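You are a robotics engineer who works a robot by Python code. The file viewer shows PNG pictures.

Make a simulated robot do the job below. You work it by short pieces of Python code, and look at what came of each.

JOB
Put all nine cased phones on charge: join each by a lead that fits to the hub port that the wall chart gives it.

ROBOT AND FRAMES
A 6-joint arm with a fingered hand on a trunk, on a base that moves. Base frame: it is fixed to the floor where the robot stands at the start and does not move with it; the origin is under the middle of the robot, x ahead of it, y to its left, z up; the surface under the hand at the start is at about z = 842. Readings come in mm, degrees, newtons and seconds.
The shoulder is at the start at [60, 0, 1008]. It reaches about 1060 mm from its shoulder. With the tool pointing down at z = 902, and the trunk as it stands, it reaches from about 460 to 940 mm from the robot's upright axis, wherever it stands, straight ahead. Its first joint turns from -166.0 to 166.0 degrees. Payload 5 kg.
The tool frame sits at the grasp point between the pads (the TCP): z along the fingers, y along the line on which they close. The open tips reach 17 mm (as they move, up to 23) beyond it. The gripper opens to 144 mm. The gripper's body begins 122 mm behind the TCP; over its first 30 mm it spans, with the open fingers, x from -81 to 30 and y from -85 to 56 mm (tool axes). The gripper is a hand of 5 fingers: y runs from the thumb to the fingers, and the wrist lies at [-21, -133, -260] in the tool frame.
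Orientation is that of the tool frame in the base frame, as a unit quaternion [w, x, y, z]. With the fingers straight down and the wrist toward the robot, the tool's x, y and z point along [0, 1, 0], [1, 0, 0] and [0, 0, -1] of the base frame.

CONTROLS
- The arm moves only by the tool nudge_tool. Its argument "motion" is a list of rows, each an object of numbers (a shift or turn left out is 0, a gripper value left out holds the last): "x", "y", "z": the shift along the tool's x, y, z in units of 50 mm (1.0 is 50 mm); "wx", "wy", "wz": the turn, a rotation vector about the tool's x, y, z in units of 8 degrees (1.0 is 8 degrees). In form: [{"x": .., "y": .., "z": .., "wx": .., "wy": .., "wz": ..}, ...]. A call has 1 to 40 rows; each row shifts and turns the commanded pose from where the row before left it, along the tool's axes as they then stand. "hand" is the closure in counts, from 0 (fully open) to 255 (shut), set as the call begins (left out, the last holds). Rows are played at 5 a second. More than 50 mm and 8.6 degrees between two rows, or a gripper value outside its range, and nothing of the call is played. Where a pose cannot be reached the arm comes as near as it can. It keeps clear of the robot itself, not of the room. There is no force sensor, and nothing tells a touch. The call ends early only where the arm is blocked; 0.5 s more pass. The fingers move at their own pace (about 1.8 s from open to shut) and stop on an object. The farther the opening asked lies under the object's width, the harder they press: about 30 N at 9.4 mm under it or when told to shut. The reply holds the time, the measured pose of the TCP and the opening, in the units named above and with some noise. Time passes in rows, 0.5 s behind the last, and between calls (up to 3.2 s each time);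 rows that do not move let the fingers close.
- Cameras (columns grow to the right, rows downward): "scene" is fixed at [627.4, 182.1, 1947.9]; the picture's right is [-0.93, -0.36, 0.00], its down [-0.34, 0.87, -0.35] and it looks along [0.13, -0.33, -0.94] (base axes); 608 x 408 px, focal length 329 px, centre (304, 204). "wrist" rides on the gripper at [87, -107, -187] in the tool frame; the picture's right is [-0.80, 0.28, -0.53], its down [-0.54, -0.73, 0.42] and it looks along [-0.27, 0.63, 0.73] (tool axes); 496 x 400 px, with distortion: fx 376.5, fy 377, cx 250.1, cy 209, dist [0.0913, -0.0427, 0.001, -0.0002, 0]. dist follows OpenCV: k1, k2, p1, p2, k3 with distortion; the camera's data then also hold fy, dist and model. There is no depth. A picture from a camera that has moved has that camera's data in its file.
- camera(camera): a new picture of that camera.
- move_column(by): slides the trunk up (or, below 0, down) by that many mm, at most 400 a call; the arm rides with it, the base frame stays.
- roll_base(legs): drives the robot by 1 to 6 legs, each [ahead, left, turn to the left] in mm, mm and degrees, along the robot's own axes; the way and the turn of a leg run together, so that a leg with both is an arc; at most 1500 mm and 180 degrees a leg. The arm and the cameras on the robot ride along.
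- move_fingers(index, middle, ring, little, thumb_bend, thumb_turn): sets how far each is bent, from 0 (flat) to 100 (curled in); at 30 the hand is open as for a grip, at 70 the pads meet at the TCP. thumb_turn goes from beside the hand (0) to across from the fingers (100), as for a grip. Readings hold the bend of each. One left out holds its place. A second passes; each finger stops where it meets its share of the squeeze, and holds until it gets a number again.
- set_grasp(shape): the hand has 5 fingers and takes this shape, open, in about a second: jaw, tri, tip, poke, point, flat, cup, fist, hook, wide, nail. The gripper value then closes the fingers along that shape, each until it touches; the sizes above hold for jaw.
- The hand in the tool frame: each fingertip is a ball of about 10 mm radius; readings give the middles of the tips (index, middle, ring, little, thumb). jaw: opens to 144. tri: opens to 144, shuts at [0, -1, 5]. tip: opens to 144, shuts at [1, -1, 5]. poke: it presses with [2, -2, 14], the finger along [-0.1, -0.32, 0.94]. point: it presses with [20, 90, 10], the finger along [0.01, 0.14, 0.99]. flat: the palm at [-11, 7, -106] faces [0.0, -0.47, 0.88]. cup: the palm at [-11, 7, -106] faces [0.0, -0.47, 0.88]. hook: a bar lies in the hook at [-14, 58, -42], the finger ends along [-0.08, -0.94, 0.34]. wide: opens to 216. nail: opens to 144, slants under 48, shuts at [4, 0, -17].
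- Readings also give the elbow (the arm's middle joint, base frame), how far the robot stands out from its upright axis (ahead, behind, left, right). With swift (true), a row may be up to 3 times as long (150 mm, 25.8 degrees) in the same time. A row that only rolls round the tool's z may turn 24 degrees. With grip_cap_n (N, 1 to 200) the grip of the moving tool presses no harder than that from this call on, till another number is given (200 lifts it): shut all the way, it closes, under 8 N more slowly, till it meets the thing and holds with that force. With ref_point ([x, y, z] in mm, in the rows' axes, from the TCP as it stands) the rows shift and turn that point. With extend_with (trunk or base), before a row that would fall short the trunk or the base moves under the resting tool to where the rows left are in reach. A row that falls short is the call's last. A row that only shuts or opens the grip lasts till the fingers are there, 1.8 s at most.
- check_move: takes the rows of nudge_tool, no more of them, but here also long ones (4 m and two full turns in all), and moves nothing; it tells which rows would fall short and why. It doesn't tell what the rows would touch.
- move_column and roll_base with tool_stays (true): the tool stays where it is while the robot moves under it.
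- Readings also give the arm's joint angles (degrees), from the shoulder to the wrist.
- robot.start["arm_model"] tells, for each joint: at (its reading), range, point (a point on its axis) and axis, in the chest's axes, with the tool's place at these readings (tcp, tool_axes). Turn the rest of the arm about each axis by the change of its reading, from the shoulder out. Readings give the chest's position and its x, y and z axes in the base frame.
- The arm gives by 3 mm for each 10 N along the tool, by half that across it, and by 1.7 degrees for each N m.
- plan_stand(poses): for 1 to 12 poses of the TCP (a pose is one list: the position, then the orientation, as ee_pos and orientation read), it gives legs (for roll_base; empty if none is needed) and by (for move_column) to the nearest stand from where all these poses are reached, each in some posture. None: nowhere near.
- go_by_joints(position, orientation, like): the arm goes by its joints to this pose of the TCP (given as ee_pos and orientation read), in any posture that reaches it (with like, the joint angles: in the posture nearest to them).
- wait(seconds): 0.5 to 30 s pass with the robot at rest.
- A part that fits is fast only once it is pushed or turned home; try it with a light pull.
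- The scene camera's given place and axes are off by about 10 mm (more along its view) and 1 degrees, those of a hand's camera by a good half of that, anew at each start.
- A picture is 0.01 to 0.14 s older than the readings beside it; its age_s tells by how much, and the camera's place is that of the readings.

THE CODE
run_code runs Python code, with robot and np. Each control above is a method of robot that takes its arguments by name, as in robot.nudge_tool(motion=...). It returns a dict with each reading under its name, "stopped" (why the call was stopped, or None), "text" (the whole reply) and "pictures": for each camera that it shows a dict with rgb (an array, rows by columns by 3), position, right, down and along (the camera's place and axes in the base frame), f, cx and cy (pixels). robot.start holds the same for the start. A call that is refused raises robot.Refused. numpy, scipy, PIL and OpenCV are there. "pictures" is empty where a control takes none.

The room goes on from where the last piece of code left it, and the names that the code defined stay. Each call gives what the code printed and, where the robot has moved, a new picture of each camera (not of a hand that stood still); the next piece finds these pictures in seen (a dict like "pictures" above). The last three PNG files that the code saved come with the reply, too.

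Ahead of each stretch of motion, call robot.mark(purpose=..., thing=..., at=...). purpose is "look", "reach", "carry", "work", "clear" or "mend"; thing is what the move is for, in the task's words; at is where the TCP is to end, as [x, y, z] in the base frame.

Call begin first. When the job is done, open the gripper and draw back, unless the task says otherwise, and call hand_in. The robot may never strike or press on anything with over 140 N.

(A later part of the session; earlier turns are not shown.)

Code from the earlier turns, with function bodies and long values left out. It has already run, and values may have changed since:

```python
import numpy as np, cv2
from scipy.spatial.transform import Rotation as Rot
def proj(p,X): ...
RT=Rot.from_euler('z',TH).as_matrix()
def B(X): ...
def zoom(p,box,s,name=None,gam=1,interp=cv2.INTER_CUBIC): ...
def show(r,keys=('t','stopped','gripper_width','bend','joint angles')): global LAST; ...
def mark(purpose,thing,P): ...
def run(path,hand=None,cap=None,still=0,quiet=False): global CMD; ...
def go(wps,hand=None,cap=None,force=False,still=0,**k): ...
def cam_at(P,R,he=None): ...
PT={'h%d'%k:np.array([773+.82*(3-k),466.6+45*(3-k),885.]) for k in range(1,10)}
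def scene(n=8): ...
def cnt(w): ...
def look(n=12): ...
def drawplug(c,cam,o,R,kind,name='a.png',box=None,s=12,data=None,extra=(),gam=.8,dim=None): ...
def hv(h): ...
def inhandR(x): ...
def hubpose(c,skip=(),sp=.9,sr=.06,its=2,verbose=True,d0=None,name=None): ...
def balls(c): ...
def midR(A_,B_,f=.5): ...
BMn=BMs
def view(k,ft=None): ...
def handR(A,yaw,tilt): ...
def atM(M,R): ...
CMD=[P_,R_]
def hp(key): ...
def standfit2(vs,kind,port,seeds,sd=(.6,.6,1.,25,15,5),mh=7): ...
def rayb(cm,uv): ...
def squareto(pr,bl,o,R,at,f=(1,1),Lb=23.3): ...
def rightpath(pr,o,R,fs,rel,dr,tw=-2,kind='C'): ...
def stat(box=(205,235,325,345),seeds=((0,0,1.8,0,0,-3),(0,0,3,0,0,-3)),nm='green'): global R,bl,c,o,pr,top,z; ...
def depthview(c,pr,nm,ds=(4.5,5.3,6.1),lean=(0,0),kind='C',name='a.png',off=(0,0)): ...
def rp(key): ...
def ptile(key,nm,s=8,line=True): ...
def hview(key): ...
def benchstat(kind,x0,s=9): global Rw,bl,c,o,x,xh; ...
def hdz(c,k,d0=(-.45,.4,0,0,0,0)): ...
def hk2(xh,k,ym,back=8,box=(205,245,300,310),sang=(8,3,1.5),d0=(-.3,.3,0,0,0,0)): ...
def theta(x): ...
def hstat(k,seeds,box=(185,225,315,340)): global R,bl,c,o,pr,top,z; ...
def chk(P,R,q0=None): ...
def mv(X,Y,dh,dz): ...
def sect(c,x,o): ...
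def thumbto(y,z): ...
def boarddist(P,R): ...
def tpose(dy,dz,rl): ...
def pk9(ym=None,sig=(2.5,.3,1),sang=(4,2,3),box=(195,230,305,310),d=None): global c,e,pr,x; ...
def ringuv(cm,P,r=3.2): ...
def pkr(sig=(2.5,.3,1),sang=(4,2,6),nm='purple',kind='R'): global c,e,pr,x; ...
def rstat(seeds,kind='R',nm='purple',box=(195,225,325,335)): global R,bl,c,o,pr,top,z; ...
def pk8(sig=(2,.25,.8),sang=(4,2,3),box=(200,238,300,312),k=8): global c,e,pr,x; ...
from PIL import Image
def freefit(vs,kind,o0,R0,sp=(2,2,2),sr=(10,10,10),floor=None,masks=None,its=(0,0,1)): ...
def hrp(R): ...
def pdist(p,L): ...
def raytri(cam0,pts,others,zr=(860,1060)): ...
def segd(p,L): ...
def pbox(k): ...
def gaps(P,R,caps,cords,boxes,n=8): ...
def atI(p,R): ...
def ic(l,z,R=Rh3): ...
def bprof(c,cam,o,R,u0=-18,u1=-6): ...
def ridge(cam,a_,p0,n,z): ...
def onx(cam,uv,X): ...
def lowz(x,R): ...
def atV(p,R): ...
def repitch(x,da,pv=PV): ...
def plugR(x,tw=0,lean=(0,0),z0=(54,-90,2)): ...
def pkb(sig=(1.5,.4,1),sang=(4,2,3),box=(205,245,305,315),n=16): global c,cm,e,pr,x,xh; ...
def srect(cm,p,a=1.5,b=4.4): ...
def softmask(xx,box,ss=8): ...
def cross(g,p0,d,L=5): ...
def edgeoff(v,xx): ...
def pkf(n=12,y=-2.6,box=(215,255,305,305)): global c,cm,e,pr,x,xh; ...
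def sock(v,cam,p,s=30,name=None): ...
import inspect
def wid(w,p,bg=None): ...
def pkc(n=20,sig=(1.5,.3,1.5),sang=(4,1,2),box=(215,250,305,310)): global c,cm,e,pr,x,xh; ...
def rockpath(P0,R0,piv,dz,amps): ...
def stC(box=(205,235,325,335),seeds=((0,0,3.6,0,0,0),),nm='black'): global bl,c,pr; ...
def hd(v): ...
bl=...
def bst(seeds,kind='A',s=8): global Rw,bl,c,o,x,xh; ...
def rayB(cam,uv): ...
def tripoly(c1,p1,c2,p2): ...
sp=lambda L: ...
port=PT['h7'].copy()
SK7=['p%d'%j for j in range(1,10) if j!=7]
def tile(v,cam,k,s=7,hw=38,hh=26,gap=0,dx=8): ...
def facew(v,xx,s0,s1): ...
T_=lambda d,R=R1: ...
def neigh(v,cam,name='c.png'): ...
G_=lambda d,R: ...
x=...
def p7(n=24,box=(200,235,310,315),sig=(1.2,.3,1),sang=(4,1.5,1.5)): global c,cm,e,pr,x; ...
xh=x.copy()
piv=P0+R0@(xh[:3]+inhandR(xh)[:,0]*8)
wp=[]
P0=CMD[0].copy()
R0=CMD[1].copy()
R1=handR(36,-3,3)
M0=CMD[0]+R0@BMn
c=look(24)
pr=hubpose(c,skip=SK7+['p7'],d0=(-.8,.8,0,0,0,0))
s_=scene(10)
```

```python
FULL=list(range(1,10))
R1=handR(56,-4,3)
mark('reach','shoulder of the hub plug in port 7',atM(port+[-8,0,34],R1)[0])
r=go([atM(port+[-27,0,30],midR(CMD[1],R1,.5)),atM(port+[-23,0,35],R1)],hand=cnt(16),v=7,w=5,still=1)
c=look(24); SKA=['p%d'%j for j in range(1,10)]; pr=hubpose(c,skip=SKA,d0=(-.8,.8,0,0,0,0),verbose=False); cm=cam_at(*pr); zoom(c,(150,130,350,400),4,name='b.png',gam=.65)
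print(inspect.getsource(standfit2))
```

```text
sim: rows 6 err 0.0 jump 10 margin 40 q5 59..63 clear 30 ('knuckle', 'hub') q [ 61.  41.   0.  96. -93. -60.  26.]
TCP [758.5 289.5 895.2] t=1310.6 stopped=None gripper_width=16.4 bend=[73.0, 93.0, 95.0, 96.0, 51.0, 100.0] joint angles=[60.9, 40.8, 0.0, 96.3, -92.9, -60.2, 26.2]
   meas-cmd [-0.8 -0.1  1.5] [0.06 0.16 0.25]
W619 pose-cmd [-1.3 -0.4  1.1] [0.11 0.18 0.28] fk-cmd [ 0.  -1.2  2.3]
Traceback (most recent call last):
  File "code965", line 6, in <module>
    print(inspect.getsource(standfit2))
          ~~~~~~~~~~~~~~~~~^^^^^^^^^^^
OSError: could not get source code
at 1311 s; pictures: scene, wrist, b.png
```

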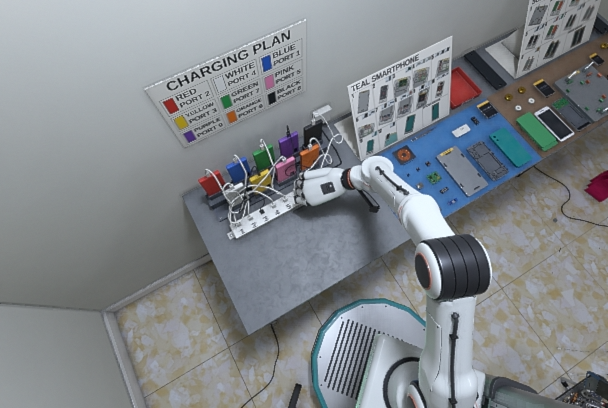

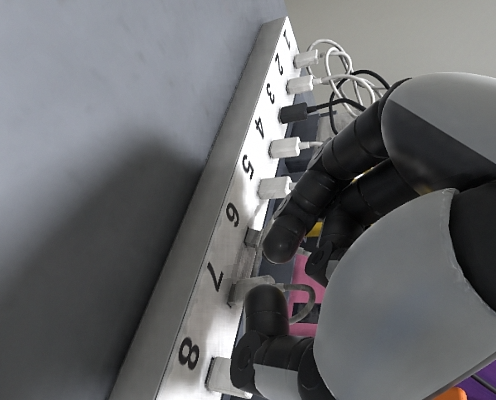

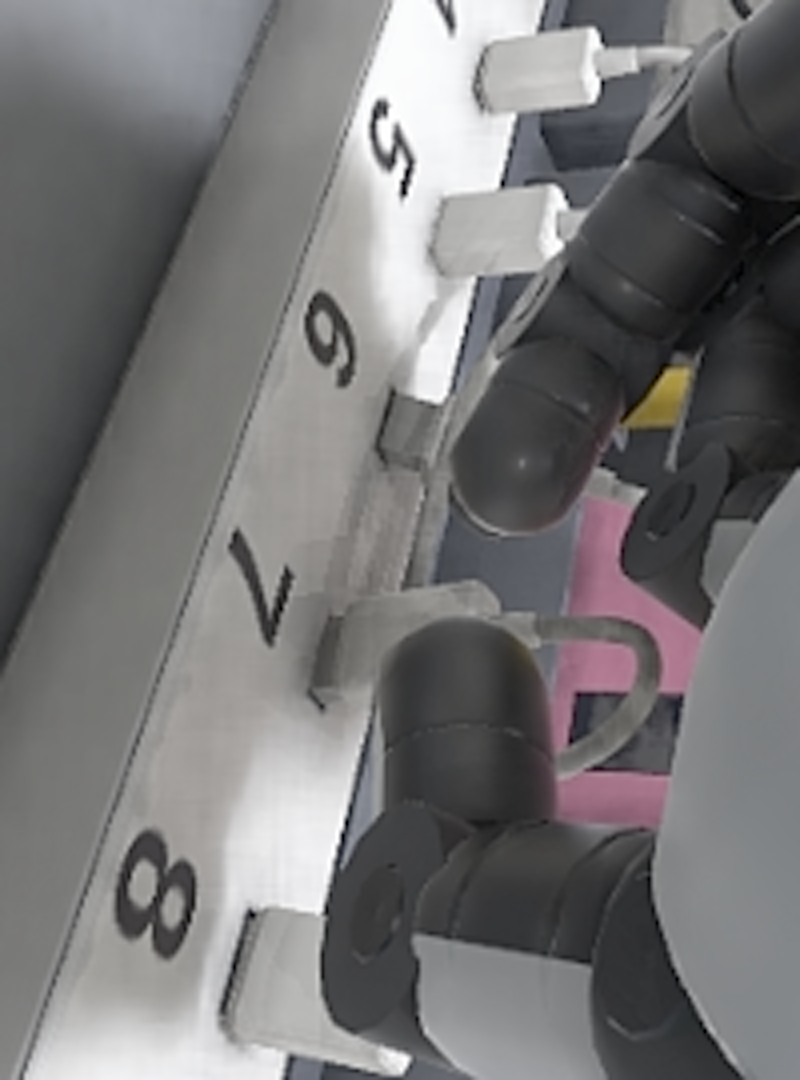

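```python
print((lambda:0).__code__.co_filename, p7.__code__.co_filename, pkc.__code__.co_filename, pkb.__code__.co_filename)
def hpv(k_): return hubpose(view(k_),skip=SKA,d0=(-.5,.7,0,0,0,0),verbose=False)
VV=[(view(k_),hpv(k_)) for k_ in ('W618','W619')]
def pfit(VV,k,seeds,sd=(.6,.6,2,12,6,4),name=None):
    p=PT['h%d'%k]; z,o,R=standfit2(VV,'A',p,seeds,sd=sd,mh=3); top=o-R[:,0]*23.3; print('plug',k,np.round(z,1),'top',(top-p).round(1),'tip',(o+R[:,0]*9.2-p).round(1))
    ims=[]
    for v,p_ in VV[-2:]:
        cam=cam_at(*p_); m=proj(cam,B(p+[0,0,18])).astype(int); y0=min(max(m[1]-35,0),330)
        ims.append(drawplug(v,cam,B(o),RT@R,'A',None,box=(m[0]-42,y0,m[0]+42,y0+70),s=6,gam=.6))
    im=Image.new('RGB',(sum(i.size[0] for i in ims),ims[0].size[1])); [im.paste(i,(j*ims[0].size[0],0)) for j,i in enumerate(ims)]
    if name: im.save(name)
    return o,R,top
top7=port+[-5.5,-.5,28.2]; ax7=np.array([-.2,0,1.])
try:
    o7,R7,t7=pfit(VV,7,[(0,0,5,12,0,0),(0,0,5,-12,0,0)],name='a.png')
    if np.abs(t7-top7).max()<3.5: top7=t7; ax7=-R7[:,0]
    o6,R6,t6=pfit(VV,6,[(0,0,7,25,0,0),(0,0,7,-25,0,0)],sd=(1,.8,2,25,8,5),name='b.png')
except Exception as ex: print('fit failed',repr(ex))
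lag=np.array([-1.2,0,2.2]); M=top7+ax7*6.3+[-1.2,0,0]; print('goal mid',(M-port).round(1))
def midnow():
    global bl
    bl=balls(c)@pr[1].T+pr[0]; return bl.mean(0)
off=midnow()-(CMD[0]+CMD[1]@BMn); print('mid offset',off.round(1))
R1=CMD[1].copy()
r=go([atM(M-off+[-8,0,.5],R1),atM(M-off+[0,0,-.5],R1)],v=5,still=1)
c=look(20); pr=hubpose(c,skip=SKA,d0=(-.5,.7,0,0,0,0),verbose=False); cm=cam_at(*pr); print('mid',(midnow()-port).round(1),'lag',(pr[0]-CMD[0]).round(1)); zoom(c,(180,170,340,390),4.8,name='c.png',gam=.6)
```

```text
code966 code959 code903 code865
[(72.7, [0.2, -0.1, 4.2, -9.3, 3.4, 0.0]), (68.0, [0.2, -0.2, 5.2, -2.3, 7.4, 0.4])]
plug 7 [ 0.2 -0.1  4.2 -9.3  3.4  0. ] top [-5.   1.8 27.8] tip [ 0.2 -0.1 -4.2]
[(16.2, [0.5, -0.5, 11.7, 12.4, -3.9, -1.5]), (15.8, [-0.2, 0.3, 7.7, -18.2, 8.0, -1.4])]
plug 6 [ 0.5 -0.5 11.7 12.4 -3.9 -1.5] top [ 7.5 -2.7 20. ] tip [  0.5  -0.5 -11.7]
goal mid [-7.3  2.2 34. ]
mid offset [-0.5  1.2  1.4]
  sim: rows 6 err 0.0 jump 1 margin 51 q5 60..60 clear 34 ('curl', 'front') q [ 60.  43.   0.  93. -93. -60.  27.]
TCP [774.6 289.8 893. ] t=1312.3 stopped=None gripper_width=16.4 bend=[73.0, 93.0, 95.0, 96.0, 51.0, 100.0] joint angles=[60.2, 42.7, 0.0, 93.2, -93.3, -60.1, 27.7]
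   meas-cmd [-1.  -0.8  2.2] [ 0.17 -0.07  0.13]
W620 pose-cmd [-1.4 -0.8  1.9] [0.08 0.05 0.2 ] fk-cmd [-0.4 -0.7  3.2]
mid [-7.8  3.  34.3] lag [-1.5  0.2  2.2]
at 1312 s; pictures: scene, wrist, a.png, b.png, c.png
```

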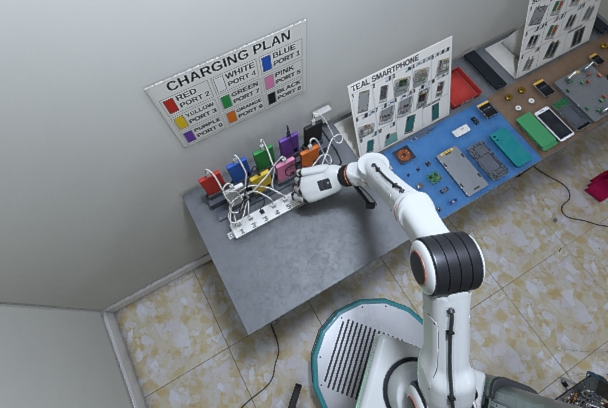

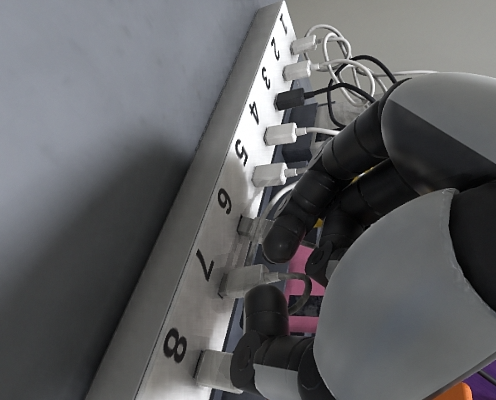

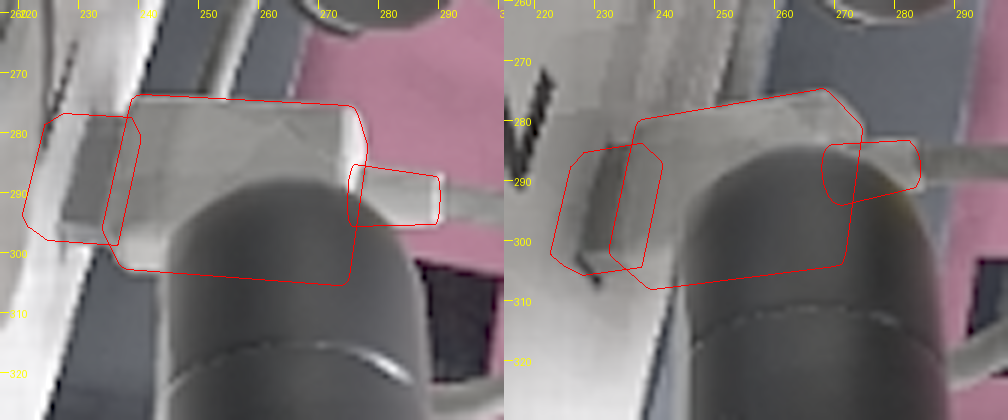

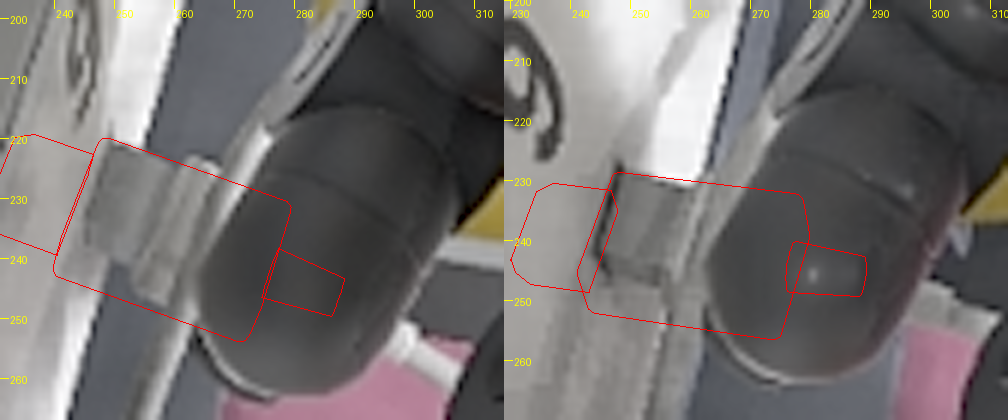

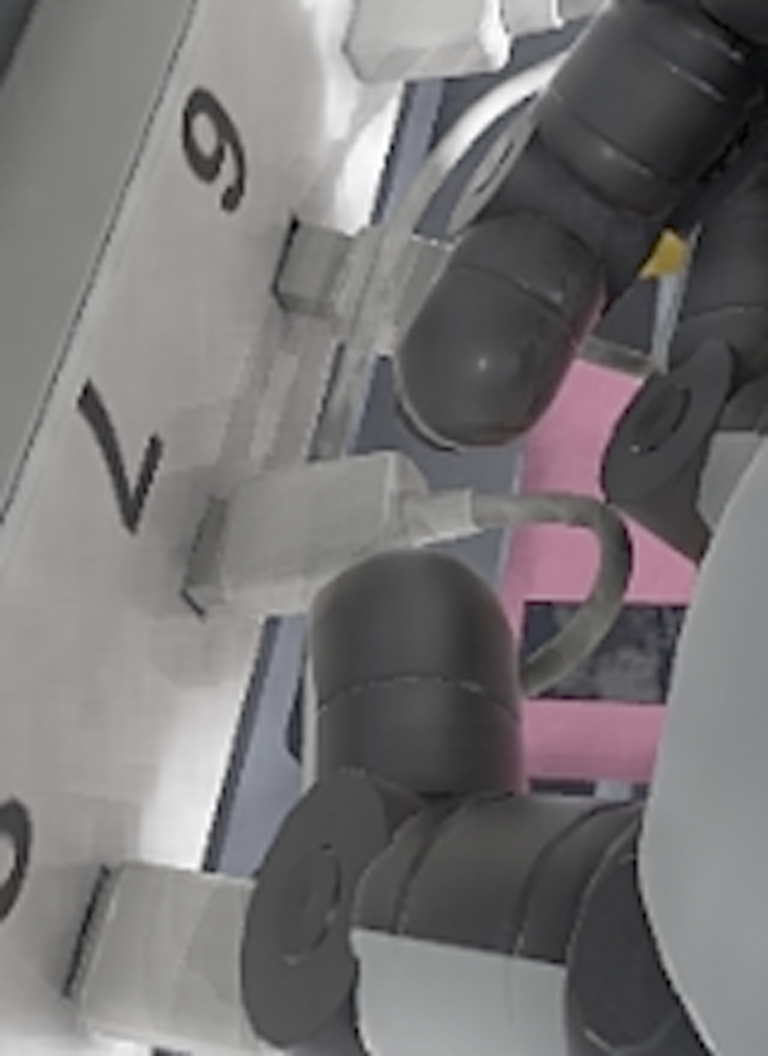

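```python
import io,contextlib
def meas(k,seeds,name=None,sd=(.5,.5,2,7,5,3)):
    global c,pr,cm
    c=look(16); pr=hubpose(c,skip=SKA,d0=(-.5,.7,0,0,0,0),verbose=False); cm=cam_at(*pr); p=PT['h%d'%k]
    with contextlib.redirect_stdout(io.StringIO()): z,o,R=standfit2([(c,pr)],'A',p,seeds,sd=sd,mh=3)
    top=o-R[:,0]*23.3-p; mid=midnow()-p; lag=pr[0]-CMD[0]
    print(' plug',k,np.round(z,1),'top',top.round(1),'mid',mid.round(1),'lag',lag.round(1),'rot',np.degrees(Rot.from_matrix(pr[1]@CMD[1].T).as_rotvec()).round(2),'w',LAST['gripper_width'])
    im=drawplug(c,cm,B(o),RT@R,'A',None,box=(205,240,305,320),s=5,gam=.6)
    return dict(z=np.array(z),top=top,mid=mid,lag=lag,im=im)
def sheet(ms,name):
    w,h=ms[0]['im'].size; n=len(ms); im=Image.new('RGB',(w*2,h*((n+1)//2))); [im.paste(m['im'],((i%2)*w,(i//2)*h)) for i,m in enumerate(ms)]; im.save(name)
def stroke(dxy,dz,amp=1.1,n=6):
    P0=CMD[0].copy(); R0=CMD[1].copy(); out=[]
    for i in range(1,n+1):
        a=2*np.pi*i/n; f=min(1,i/2.5); out.append((P0+np.r_[np.array(dxy)*f+amp*np.sin(np.pi*i/n)*np.array([np.cos(a),np.sin(a)]),-dz*i/n],R0))
    return run(out,still=1,quiet=True)
mark('work','hub plug of the green phone\'s lead (press it home in port 7)',CMD[0]+[6,-2,-12])
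r=run([(CMD[0]+[1.2,-.6,-.8],CMD[1])],quiet=True); r=run([],hand=255,cap=13,still=3,quiet=True)
ms=[meas(7,[(0,0,4.2,-9,3,0)])]
m=ms[-1]; d=np.clip(-m['top'][:2]*1.1,[1.5,-3],[6.5,3]); P0=CMD[0].copy()
r=run([(P0+np.r_[d*f,-dz],CMD[1]) for f,dz in((.35,.4),(.7,1.2),(1,2.5),(1,4))],still=1,quiet=True)
ms.append(meas(7,[(0,0,5,0,0,0),(0,0,7,0,0,0)]))
for it in range(3):
    m=ms[-1]
    if (m['z'][2]>8.8 and m['lag'][2]>8) or m['lag'][2]>10.5 or LAST['gripper_width']>14 or m['mid'][2]<27.5: break
    dz=float(np.clip(9.2-m['z'][2]+9.5-m['lag'][2],2,5)); stroke(np.clip(-m['top'][:2]*.8,-2,2),dz)
    ms.append(meas(7,[(0,0,m['z'][2]+1,0,0,0),(0,0,9,0,0,0)]))
sheet(ms,'a.png'); zoom(c,(180,170,340,390),4.8,name='c.png',gam=.6)
```

```text
TCP [776.6 289.4 891. ] t=1312.9 gripper_width=16.4
   meas-cmd [-0.2 -0.6  1. ] [0.1  0.05 0.26]
TCP [774.9 289.4 892. ] t=1314.4 gripper_width=8.9
   meas-cmd [-1.8 -0.6  2. ] [0.06 0.04 0.36]
W621 pose-cmd [-1.1 -0.7  2.2] [0.03 0.05 0.27] fk-cmd [-0.1 -0.9  3. ]
 plug 7 [  0.1  -0.1   2.8 -12.    0.1   0.3] top [-6.7 -0.  29. ] mid [-5.5  2.1 33.4] lag [-0.9  0.1  2.4] rot [0.1  0.05 0.21] w 8.9
TCP [780.9 288.7 891.2] t=1315.6 gripper_width=9.2
   meas-cmd [-2.3 -1.3  5.2] [0.03 0.   0.09]
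W622 pose-cmd [-3.2 -0.9  5.4] [0.03 0.01 0.1 ] fk-cmd [-1.6 -0.7  5.9]
 plug 7 [ 0.2 -0.   3.4  0.2  2.8  1.2] top [ 0.3  1.6 29.1] mid [-1.4  2.  33.6] lag [-2.7 -0.2  6. ] rot [0.04 0.01 0.1 ] w 9.2
TCP [781.9 289.4 891. ] t=1317.1 gripper_width=9.4
   meas-cmd [-1.1  0.6 10. ] [-0.07 -0.03  0.05]
W623 pose-cmd [-1.2 -0.  10. ] [-0.09 -0.08  0.01] fk-cmd [ 0.  -0.5  9.8]
 plug 7 [ 0.2 -0.1  3.4  0.6  1.6  2.8] top [ 0.5  0.8 29.1] mid [-1.   1.2 33.3] lag [-1.5  0.2  9.9] rot [-0.08 -0.08  0.02] w 9.4
TCP [780.2 287.8 885.9] t=1318.6 gripper_width=9.9
   meas-cmd [-2.3 -0.3  9.9] [-0.24 -0.11 -0.15]
W624 pose-cmd [-1.8 -0.4  9.9] [-0.2  -0.14 -0.12] fk-cmd [-0.  -1.3 10.7]
 plug 7 [ 0.  -0.2  5.9 -7.8 -3.2  0.8] top [-4.4 -2.  26.2] mid [-0.8  1.5 28.6] lag [-2.2  0.1 10.5] rot [-0.14 -0.14 -0.12] w 9.9
TCP [782.8 288.3 885.8] t=1320.5 gripper_width=10.8
   meas-cmd [-1.8 -1.4 12.1] [-0.21 -0.21 -0.14]
W625 pose-cmd [-1.9 -1.4 11.7] [-0.22 -0.12 -0.16] fk-cmd [-0.2 -1.8 12.4]
 plug 7 [-0.1  0.1  6.9 -3.5 -2.6 -0.2] top [-2.1 -1.4 25.5] mid [ 0.5  1.6 28.1] lag [-2.5 -1.  12.1] rot [-0.2  -0.12 -0.16] w 10.8
at 1321 s; pictures: scene, wrist, a.png, c.png
```

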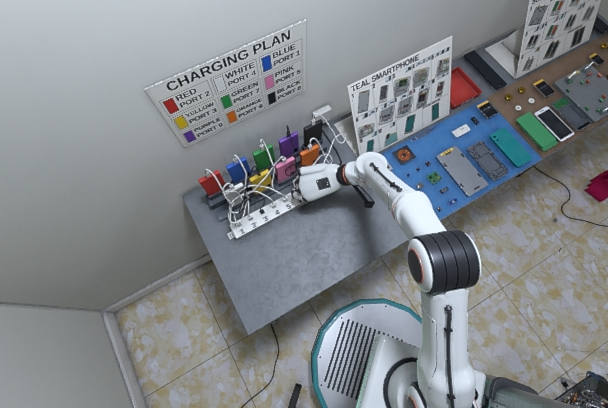

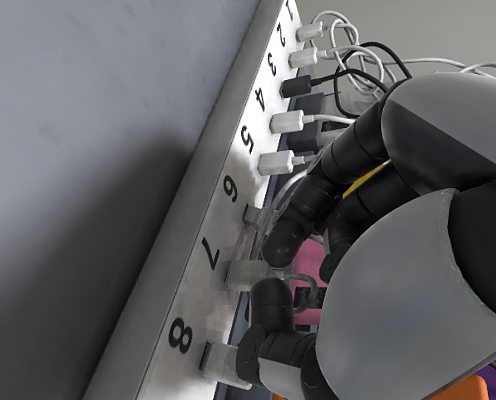

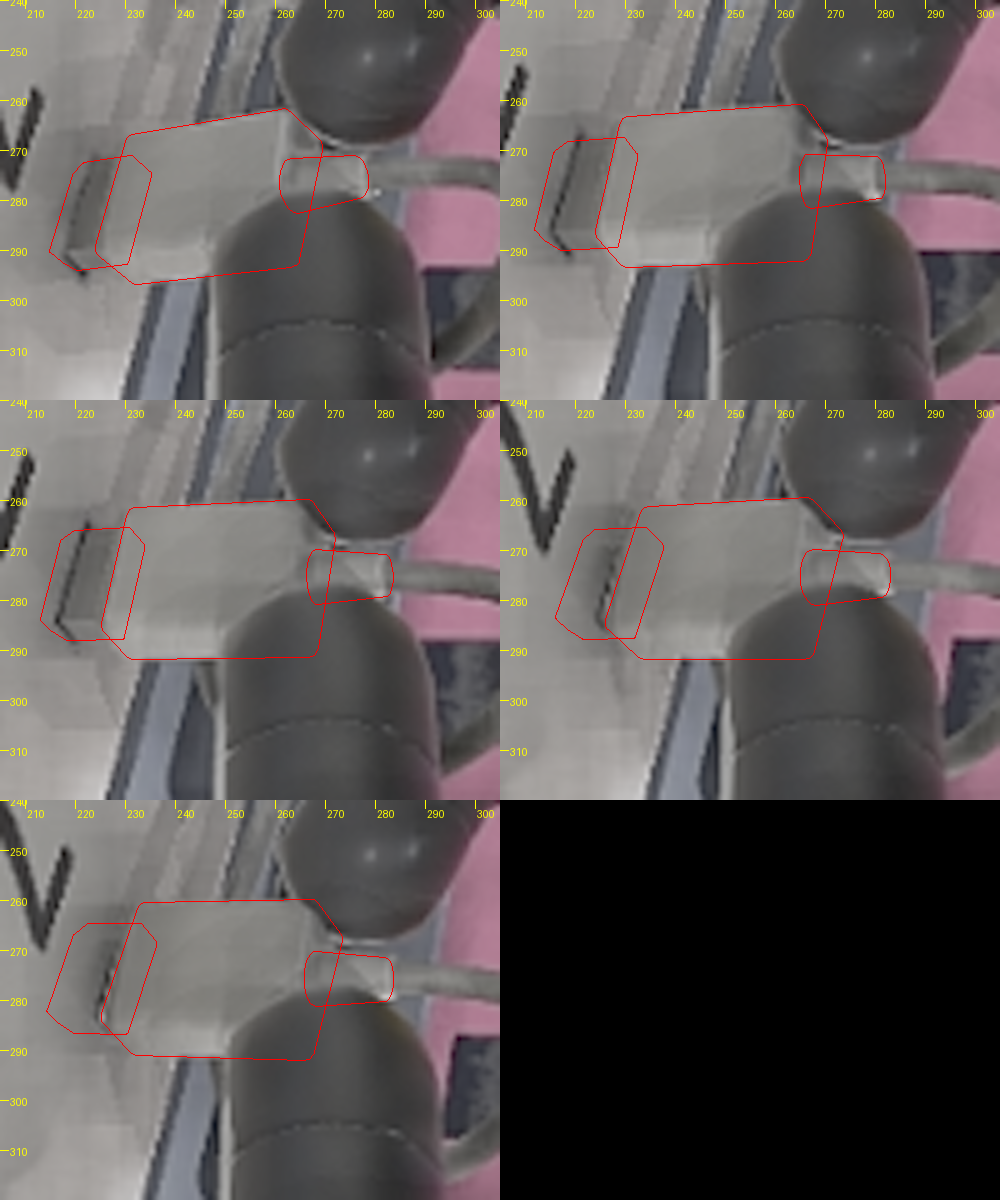

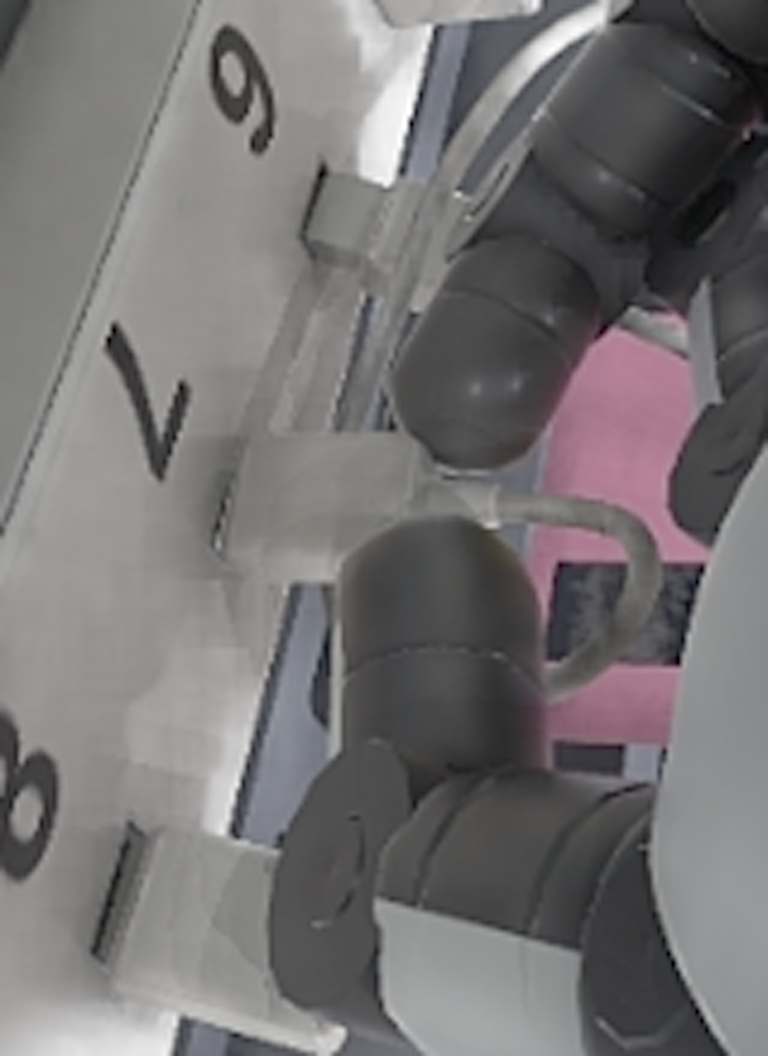

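```python
stroke([-1.8,0],-.5,amp=.8,n=4); m7=meas(7,[(0,0,9,0,0,0)],sd=(.3,.3,1,2,3,3))
P0=CMD[0].copy(); R0=CMD[1].copy()
mark('clear','hub plug in port 7',P0+[-24,0,10])
r=run([(P0+d,R0) for d in np.array([[-.4,0,3],[-1,0,6],[-1.5,0,8.5]])],cap=6,quiet=True)
r=run([(P0+[-2,0,9],R0)],hand=cnt(16),still=2,quiet=True)
p6=PT['h6']; R1=handR(58,-5,3)
mark('mend','hub plug of the orange phone\'s lead (tilted in port 6)',atM(p6+[-14,0,38],R1)[0])
r=go([(P0+[-14,0,9.5],R0),atM(port+[-24,6,31],R0),atM(port+[-23,24,36],R1)],v=8,still=1,force=True)
VV=[]
def addv():
    global c,pr,cm
    c=look(20); pr=hubpose(c,skip=SKA,d0=(-.5,.7,0,0,0,0),verbose=False); cm=cam_at(*pr); VV.append((c,pr))
addv(); zoom(c,(170,150,340,400),4,name='c.png',gam=.6)
try: o6,R6,t6=pfit(VV*1+[(view('W625'),hpv('W625'))],6,[(0,0,2,25,0,0),(0,0,1.5,35,0,0),(0,0,2.5,18,-5,0)],sd=(1,.8,1.5,25,8,5),name='b.png')
except Exception as ex: print(repr(ex))
s_=scene(10); zoom(s_,(265,140,355,225),9,name='a.png',gam=.8)
def capsS(w):
    e_=(w-10.9)/2; return [((4,-15.6-e_,-18.5),(2,-47-e_,-28.7),10.5,12.5),((4.4,15.3+e_,-16.2),(4,43+e_,-27),9.6,12.3),((4,43+e_,-27),(9,57+e_,-56),12.3,11),((2,-47-e_,-28.7),(0,-58,-65),12.5,14)]
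def ngap(M,R,w,sides=(45,-45)):
    P=M-R@np.array([4.2,-.15,-17.3]); out={}
    for i,(a,b,r0,r1) in enumerate(capsS(w)):
        s=np.linspace(0,1,15); p=P+(np.array(a)+s[:,None]*(np.array(b)-a))@R.T; rr=r0+(r1-r0)*s
        for y in sides:
            q=p-[0,y,0]; body=np.linalg.norm(np.maximum(np.abs(q-[0,0,11.9])-[3.05,6.7,10.8],0),axis=1)-1.1-rr; boot=np.linalg.norm(q-np.c_[0*q[:,:2],np.clip(q[:,2],23.3,30)],axis=1)-2.5-rr
            out[y]=min(out.get(y,99),body.min(),boot.min())
    return [round(out[y],1) for y in sides]
for A in (35,45,56,66,76):
    res=sorted([(min(ngap(np.array([-2,.5,30.]),handR(A,yw,tl),5)),yw,tl) for yw in range(-24,25,4) for tl in range(-12,13,3)],reverse=True)[:4]; print(A,res)
print('last press',ngap(np.array([.5,1.6,28.1]),R0,10.8))
```

```text
TCP [782.  287.8 885.2] t=1321.6 gripper_width=10.7
   meas-cmd [-0.8 -1.9 11. ] [-0.1  -0.18 -0.11]
W626 pose-cmd [-0.3 -2.3 11.1] [-0.11 -0.17 -0.14] fk-cmd [ 0.2 -1.5 11.8]
 plug 7 [ 0.  -0.   8.7  0.1  0.6  0.2] top [ 0.1  0.3 23.8] mid [-0.4  1.4 28.1] lag [-1.6 -1.1 11.6] rot [-0.08 -0.17 -0.13] w 10.7
TCP [779.9 288.8 887.4] t=1322.6 gripper_width=8.6
   meas-cmd [-1.4 -1.   4.7] [0.03 0.   0.09]
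TCP [779.6 288.6 886.5] t=1323.8 gripper_width=16.1
   meas-cmd [-1.2 -1.1  3.3] [-0.1   0.08  0.04]
  sim: rows 8 err 0.0 jump 2 margin 50 q5 57..60 clear 31 ('curl', 'front') q [ 58.  40.   0.  97. -93. -57.  29.]
TCP [757.4 312.5 894.3] t=1325.8 stopped=None gripper_width=16.6 bend=[73.0, 93.0, 95.0, 96.0, 52.0, 100.0] joint angles=[58.4, 39.6, 0.0, 97.6, -93.3, -57.6, 28.6]
   meas-cmd [-1.5 -1.   0.1] [ 0.21 -0.1   0.02]
W627 pose-cmd [-1.4 -1.6  0.6] [ 0.13 -0.04 -0.04] fk-cmd [-0.1 -2.1  2.8]
[(54.7, [0.1, 0.3, 1.0, 24.1, -8.9, 2.0]), (54.7, [0.0, 0.3, 1.0, 24.6, -8.6, 2.1]), (54.7, [-0.0, 0.3, 1.0, 24.6, -8.6, 2.0])]
plug 6 [ 0.1  0.3  1.  24.1 -8.9  2. ] top [13.3 -4.6 28.3] tip [ 0.1  0.3 -1. ]
35 [(np.float64(3.8), 24, -12), (np.float64(2.9), 20, -12), (np.float64(2.4), 16, -12), (np.float64(2.1), -24, 12)]
45 [(np.float64(5.5), 24, -12), (np.float64(4.5), 20, -12), (np.float64(3.8), -24, 12), (np.float64(3.7), 24, -9)]
56 [(np.float64(6.0), 24, -12), (np.float64(5.6), -24, 12), (np.float64(5.4), 24, -9), (np.float64(4.3), -20, 12)]
66 [(np.float64(6.2), -24, 12), (np.float64(5.9), 24, -9), (np.float64(5.5), -24, 9), (np.float64(5.3), 24, -6)]
76 [(np.float64(6.0), 24, -6), (np.float64(6.0), -24, 9), (np.float64(5.4), -24, 6), (np.float64(5.3), 24, -3)]
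last press [np.float64(-6.4), np.float64(-5.1)]
at 1326 s; pictures: scene, wrist, c.png, b.png, a.png
```

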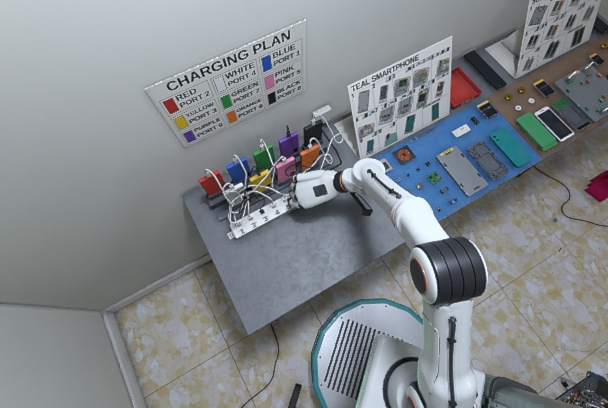

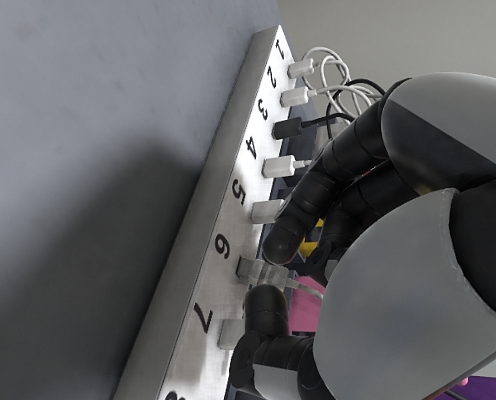

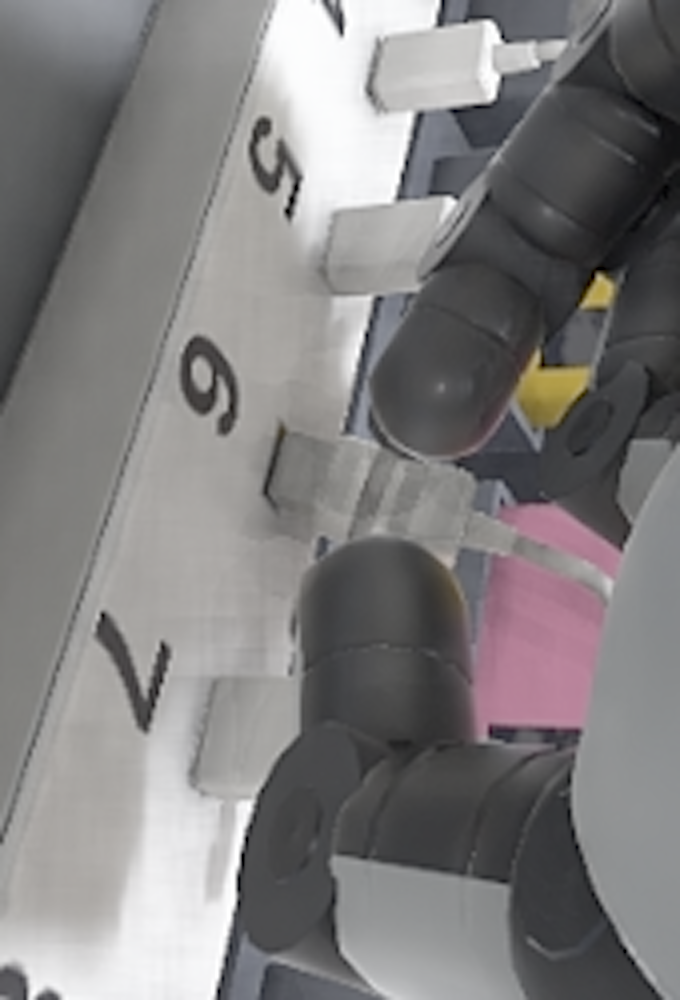

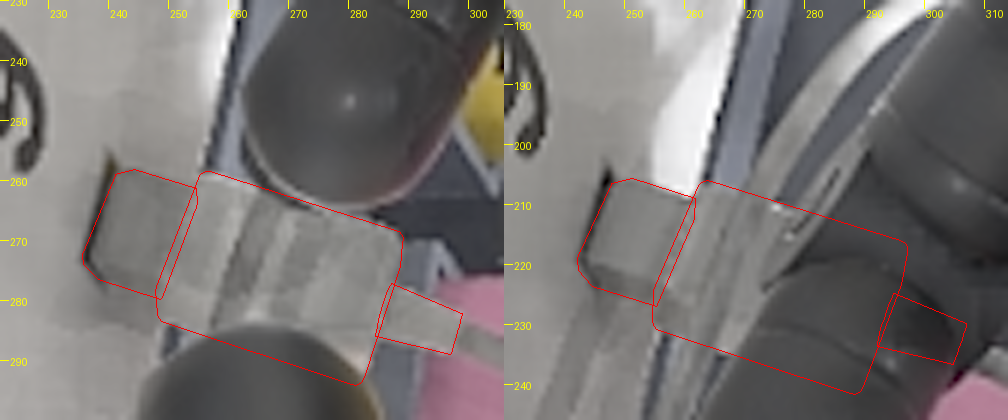

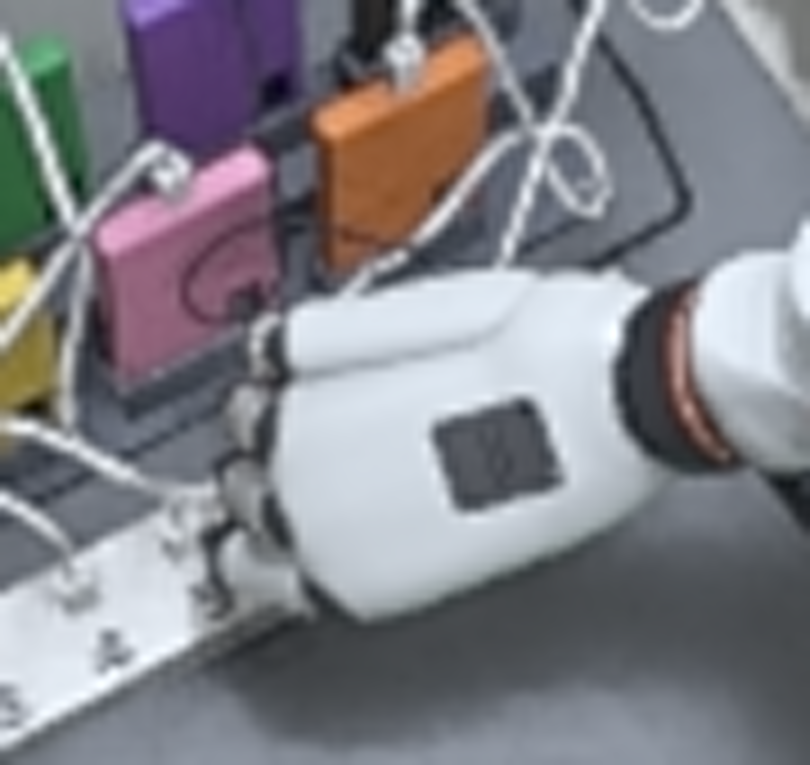

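```python
ax6=-R6[:,0]; M6=t6+ax6*8.3; R1=handR(53,-22,1); fw=hv(-22); print((M6-p6).round(1))
off=midnow()-(CMD[0]+CMD[1]@BMn); off[2]=1.0; print(off.round(1))
Ms=[p6+[-24,-4,41],p6+[-16,7,44],M6-fw*17+[0,0,6.5],M6-fw*7+[0,0,2.5],M6]
Rs=[midR(CMD[1],R1,.45),R1,R1,R1,R1]
for M,R in zip(Ms,Rs): print((M-p6).round(0),ngap(M-p6,R,17),chk(*atM(M-off,R))[2])
mark('mend','hub plug of the orange phone\'s lead (take it by the boot)',atM(M6,R1)[0])
r=go([atM(M-off,R) for M,R in zip(Ms,Rs)],v=7,w=5,still=1)
m=meas(6,[(0,.3,1,24,-9,2)],sd=(.8,.8,1,10,6,4)); print('want mid',(M6-p6).round(1))
m['im'].resize((1000,800)).save('a.png'); zoom(c,(170,150,340,400),4,name='c.png',gam=.6)
```

```text
[16.7 -5.8 35.8]
[-1.2  0.3  1. ]
[-24.  -4.  41.] [np.float64(13.0), np.float64(24.2)] [(47, ('curl', 'front')), (49, ('knuckle', 'hub')), (50, ('curl2', 'front'))]
[-16.   7.  44.] [np.float64(6.4), np.float64(28.8)] [(39, ('curl2', 'front')), (41, ('curl', 'front')), (50, ('knuckle', 'hub'))]
[ 1.  1. 42.] [np.float64(9.2), np.float64(13.5)] [(22, ('curl2', 'front')), (24, ('curl', 'front')), (42, ('knuckle', 'front'))]
[10. -3. 38.] [np.float64(13.8), np.float64(4.1)] [(12, ('curl2', 'front')), (15, ('curl', 'front')), (33, ('knuckle', 'front'))]
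[17. -6. 36.] [np.float64(17.9), np.float64(-1.1)] [(6, ('curl2', 'front')), (9, ('curl', 'front')), (26, ('knuckle', 'front'))]
  sim: rows 12 err 0.0 jump 7 margin 38 q5 36..56 clear 6 ('curl2', 'front') q [ 51.  38.   0. 103. -75. -36.  13.]
TCP [799.2 322.8 896.4] t=1328.5 stopped=None gripper_width=16.3 bend=[73.0, 93.0, 95.0, 96.0, 51.0, 100.0] joint angles=[51.4, 37.3, 0.0, 102.9, -75.5, -36.2, 13.8]
   meas-cmd [-2.  -1.1  2.4] [ 0.02  0.12 -0.29]
W628 pose-cmd [-1.9 -1.2  2.9] [ 0.09  0.08 -0.19] fk-cmd [-0.9 -0.9  3.4]
 plug 6 [-0.   0.2  0.8 25.2 -7.3 -0.4] top [13.8 -3.8 28.4] mid [16.4 -5.2 37.9] lag [-2.3 -0.1  3. ] rot [ 0.14  0.08 -0.22] w 16.3
want mid [16.7 -5.8 35.8]
at 1329 s; pictures: scene, wrist, a.png, c.png
```

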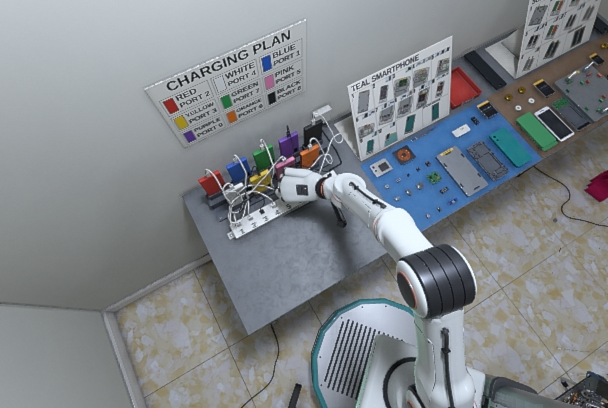

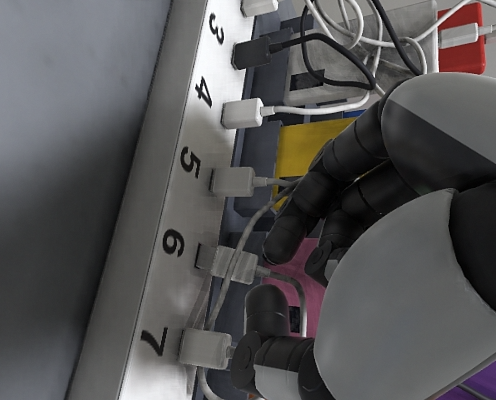

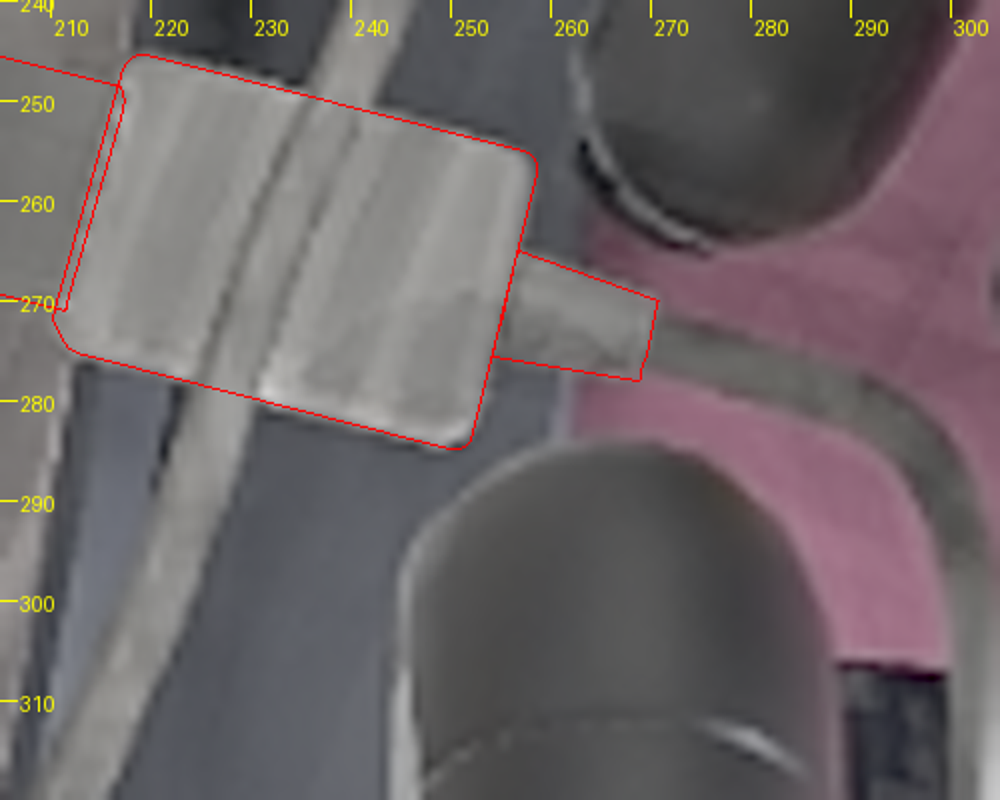

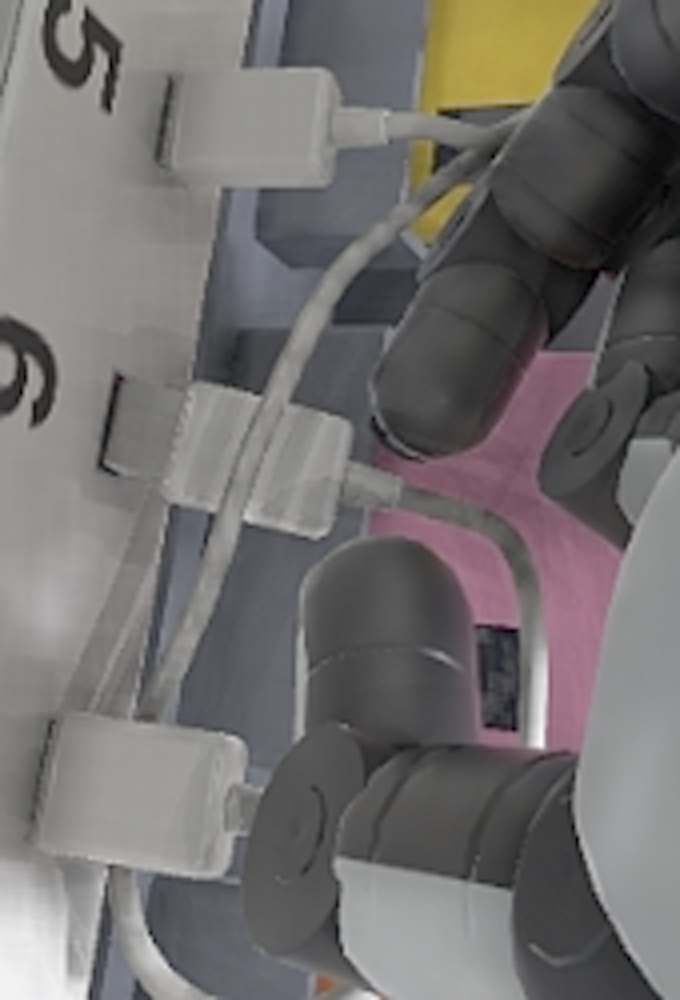

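```python
R1=handR(53,-23,-.5); M0=CMD[0]+CMD[1]@BMn
mark('mend','hub plug of the orange phone\'s lead (stand it up and press it home in port 6)',atM(p6+[-1,1,29],R1)[0])
r=run([atM(M0+[.5,.2,-1.3],midR(CMD[1],R1)),atM(M0+[1,.4,-2.6],R1)],quiet=True); r=run([],hand=255,cap=12,still=3,quiet=True)
ms=[meas(6,[(0,.2,1,25,-7,0)],sd=(.8,.8,1,8,5,4))]; m=ms[-1]
tip=np.array([0,0,-1.]); v0=m['mid']-tip; r0=np.linalg.norm(v0); off=m['mid']+p6-(CMD[0]+CMD[1]@BMn); v1=np.array([-.6,.8,r0])
wp=[]
for f,dr in ((0,1.5),(.04,3),(.15,3.6),(.3,4),(.45,4.4),(.6,4.8),(.75,5.2),(.9,5.6),(1,6.2)):
    v=v0*(1-f)+v1*f; v=v/np.linalg.norm(v)*(r0-dr); wp.append(atM(p6+tip+v-off-[.8*f,0,0],R1))
r=run(wp,still=1,quiet=True)
ms.append(meas(6,[(0,0,3,0,0,0),(0,0,2,6,0,0),(0,0,5,0,0,0)]))
sheet(ms,'a.png'); zoom(c,(170,150,340,400),4,name='c.png',gam=.6)
m=ms[-1]; print([ (yw,tl,ngap(np.array([-1,1,29.]),handR(53,yw,tl),6)) for yw,tl in ((-23,0),(-23,5),(-23,9),(-18,7))])
```

```text
TCP [801.  324.1 896. ] t=1329.5 gripper_width=16.3
   meas-cmd [-1.   0.3  4.6] [ 0.11 -0.06 -0.07]
TCP [800.9 322.8 895.2] t=1330.6 gripper_width=4.0
   meas-cmd [-1.  -1.   3.8] [ 0.27 -0.19 -0.17]
W629 pose-cmd [-1.3 -1.7  3.5] [ 0.21 -0.12 -0.14] fk-cmd [-0.5 -2.1  4.8]
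 plug 6 [  0.3  -0.3  -1.4   9.9 -12.8   2.9] top [ 5.8 -7.5 32.6] mid [16.8 -6.2 36.5] lag [-1.8 -1.1  4. ] rot [ 0.16 -0.11 -0.1 ] w 4.0
TCP [784.  329.8 896. ] t=1332.9 gripper_width=0.7
   meas-cmd [ 0.2 -0.9  6.8] [ 0.02 -0.22 -0.14]
W630 pose-cmd [ 0.7 -1.1  7.5] [ 0.07 -0.23 -0.13] fk-cmd [ 1.6 -1.   8.1]
 plug 6 [-0.1 -0.1  2.8 -5.2  5.7  3.3] top [-3.   3.1 29.4] mid [ 1.1  0.1 38.8] lag [-0.  -0.1  7.9] rot [ 0.14 -0.22 -0.17] w 0.7
[(-23, 0, [np.float64(-1.8), np.float64(9.5)]), (-23, 5, [np.float64(0.6), np.float64(7.8)]), (-23, 9, [np.float64(2.6), np.float64(6.7)]), (-18, 7, [np.float64(-0.5), np.float64(4.6)])]
at 1333 s; pictures: scene, wrist, a.png, c.png
```

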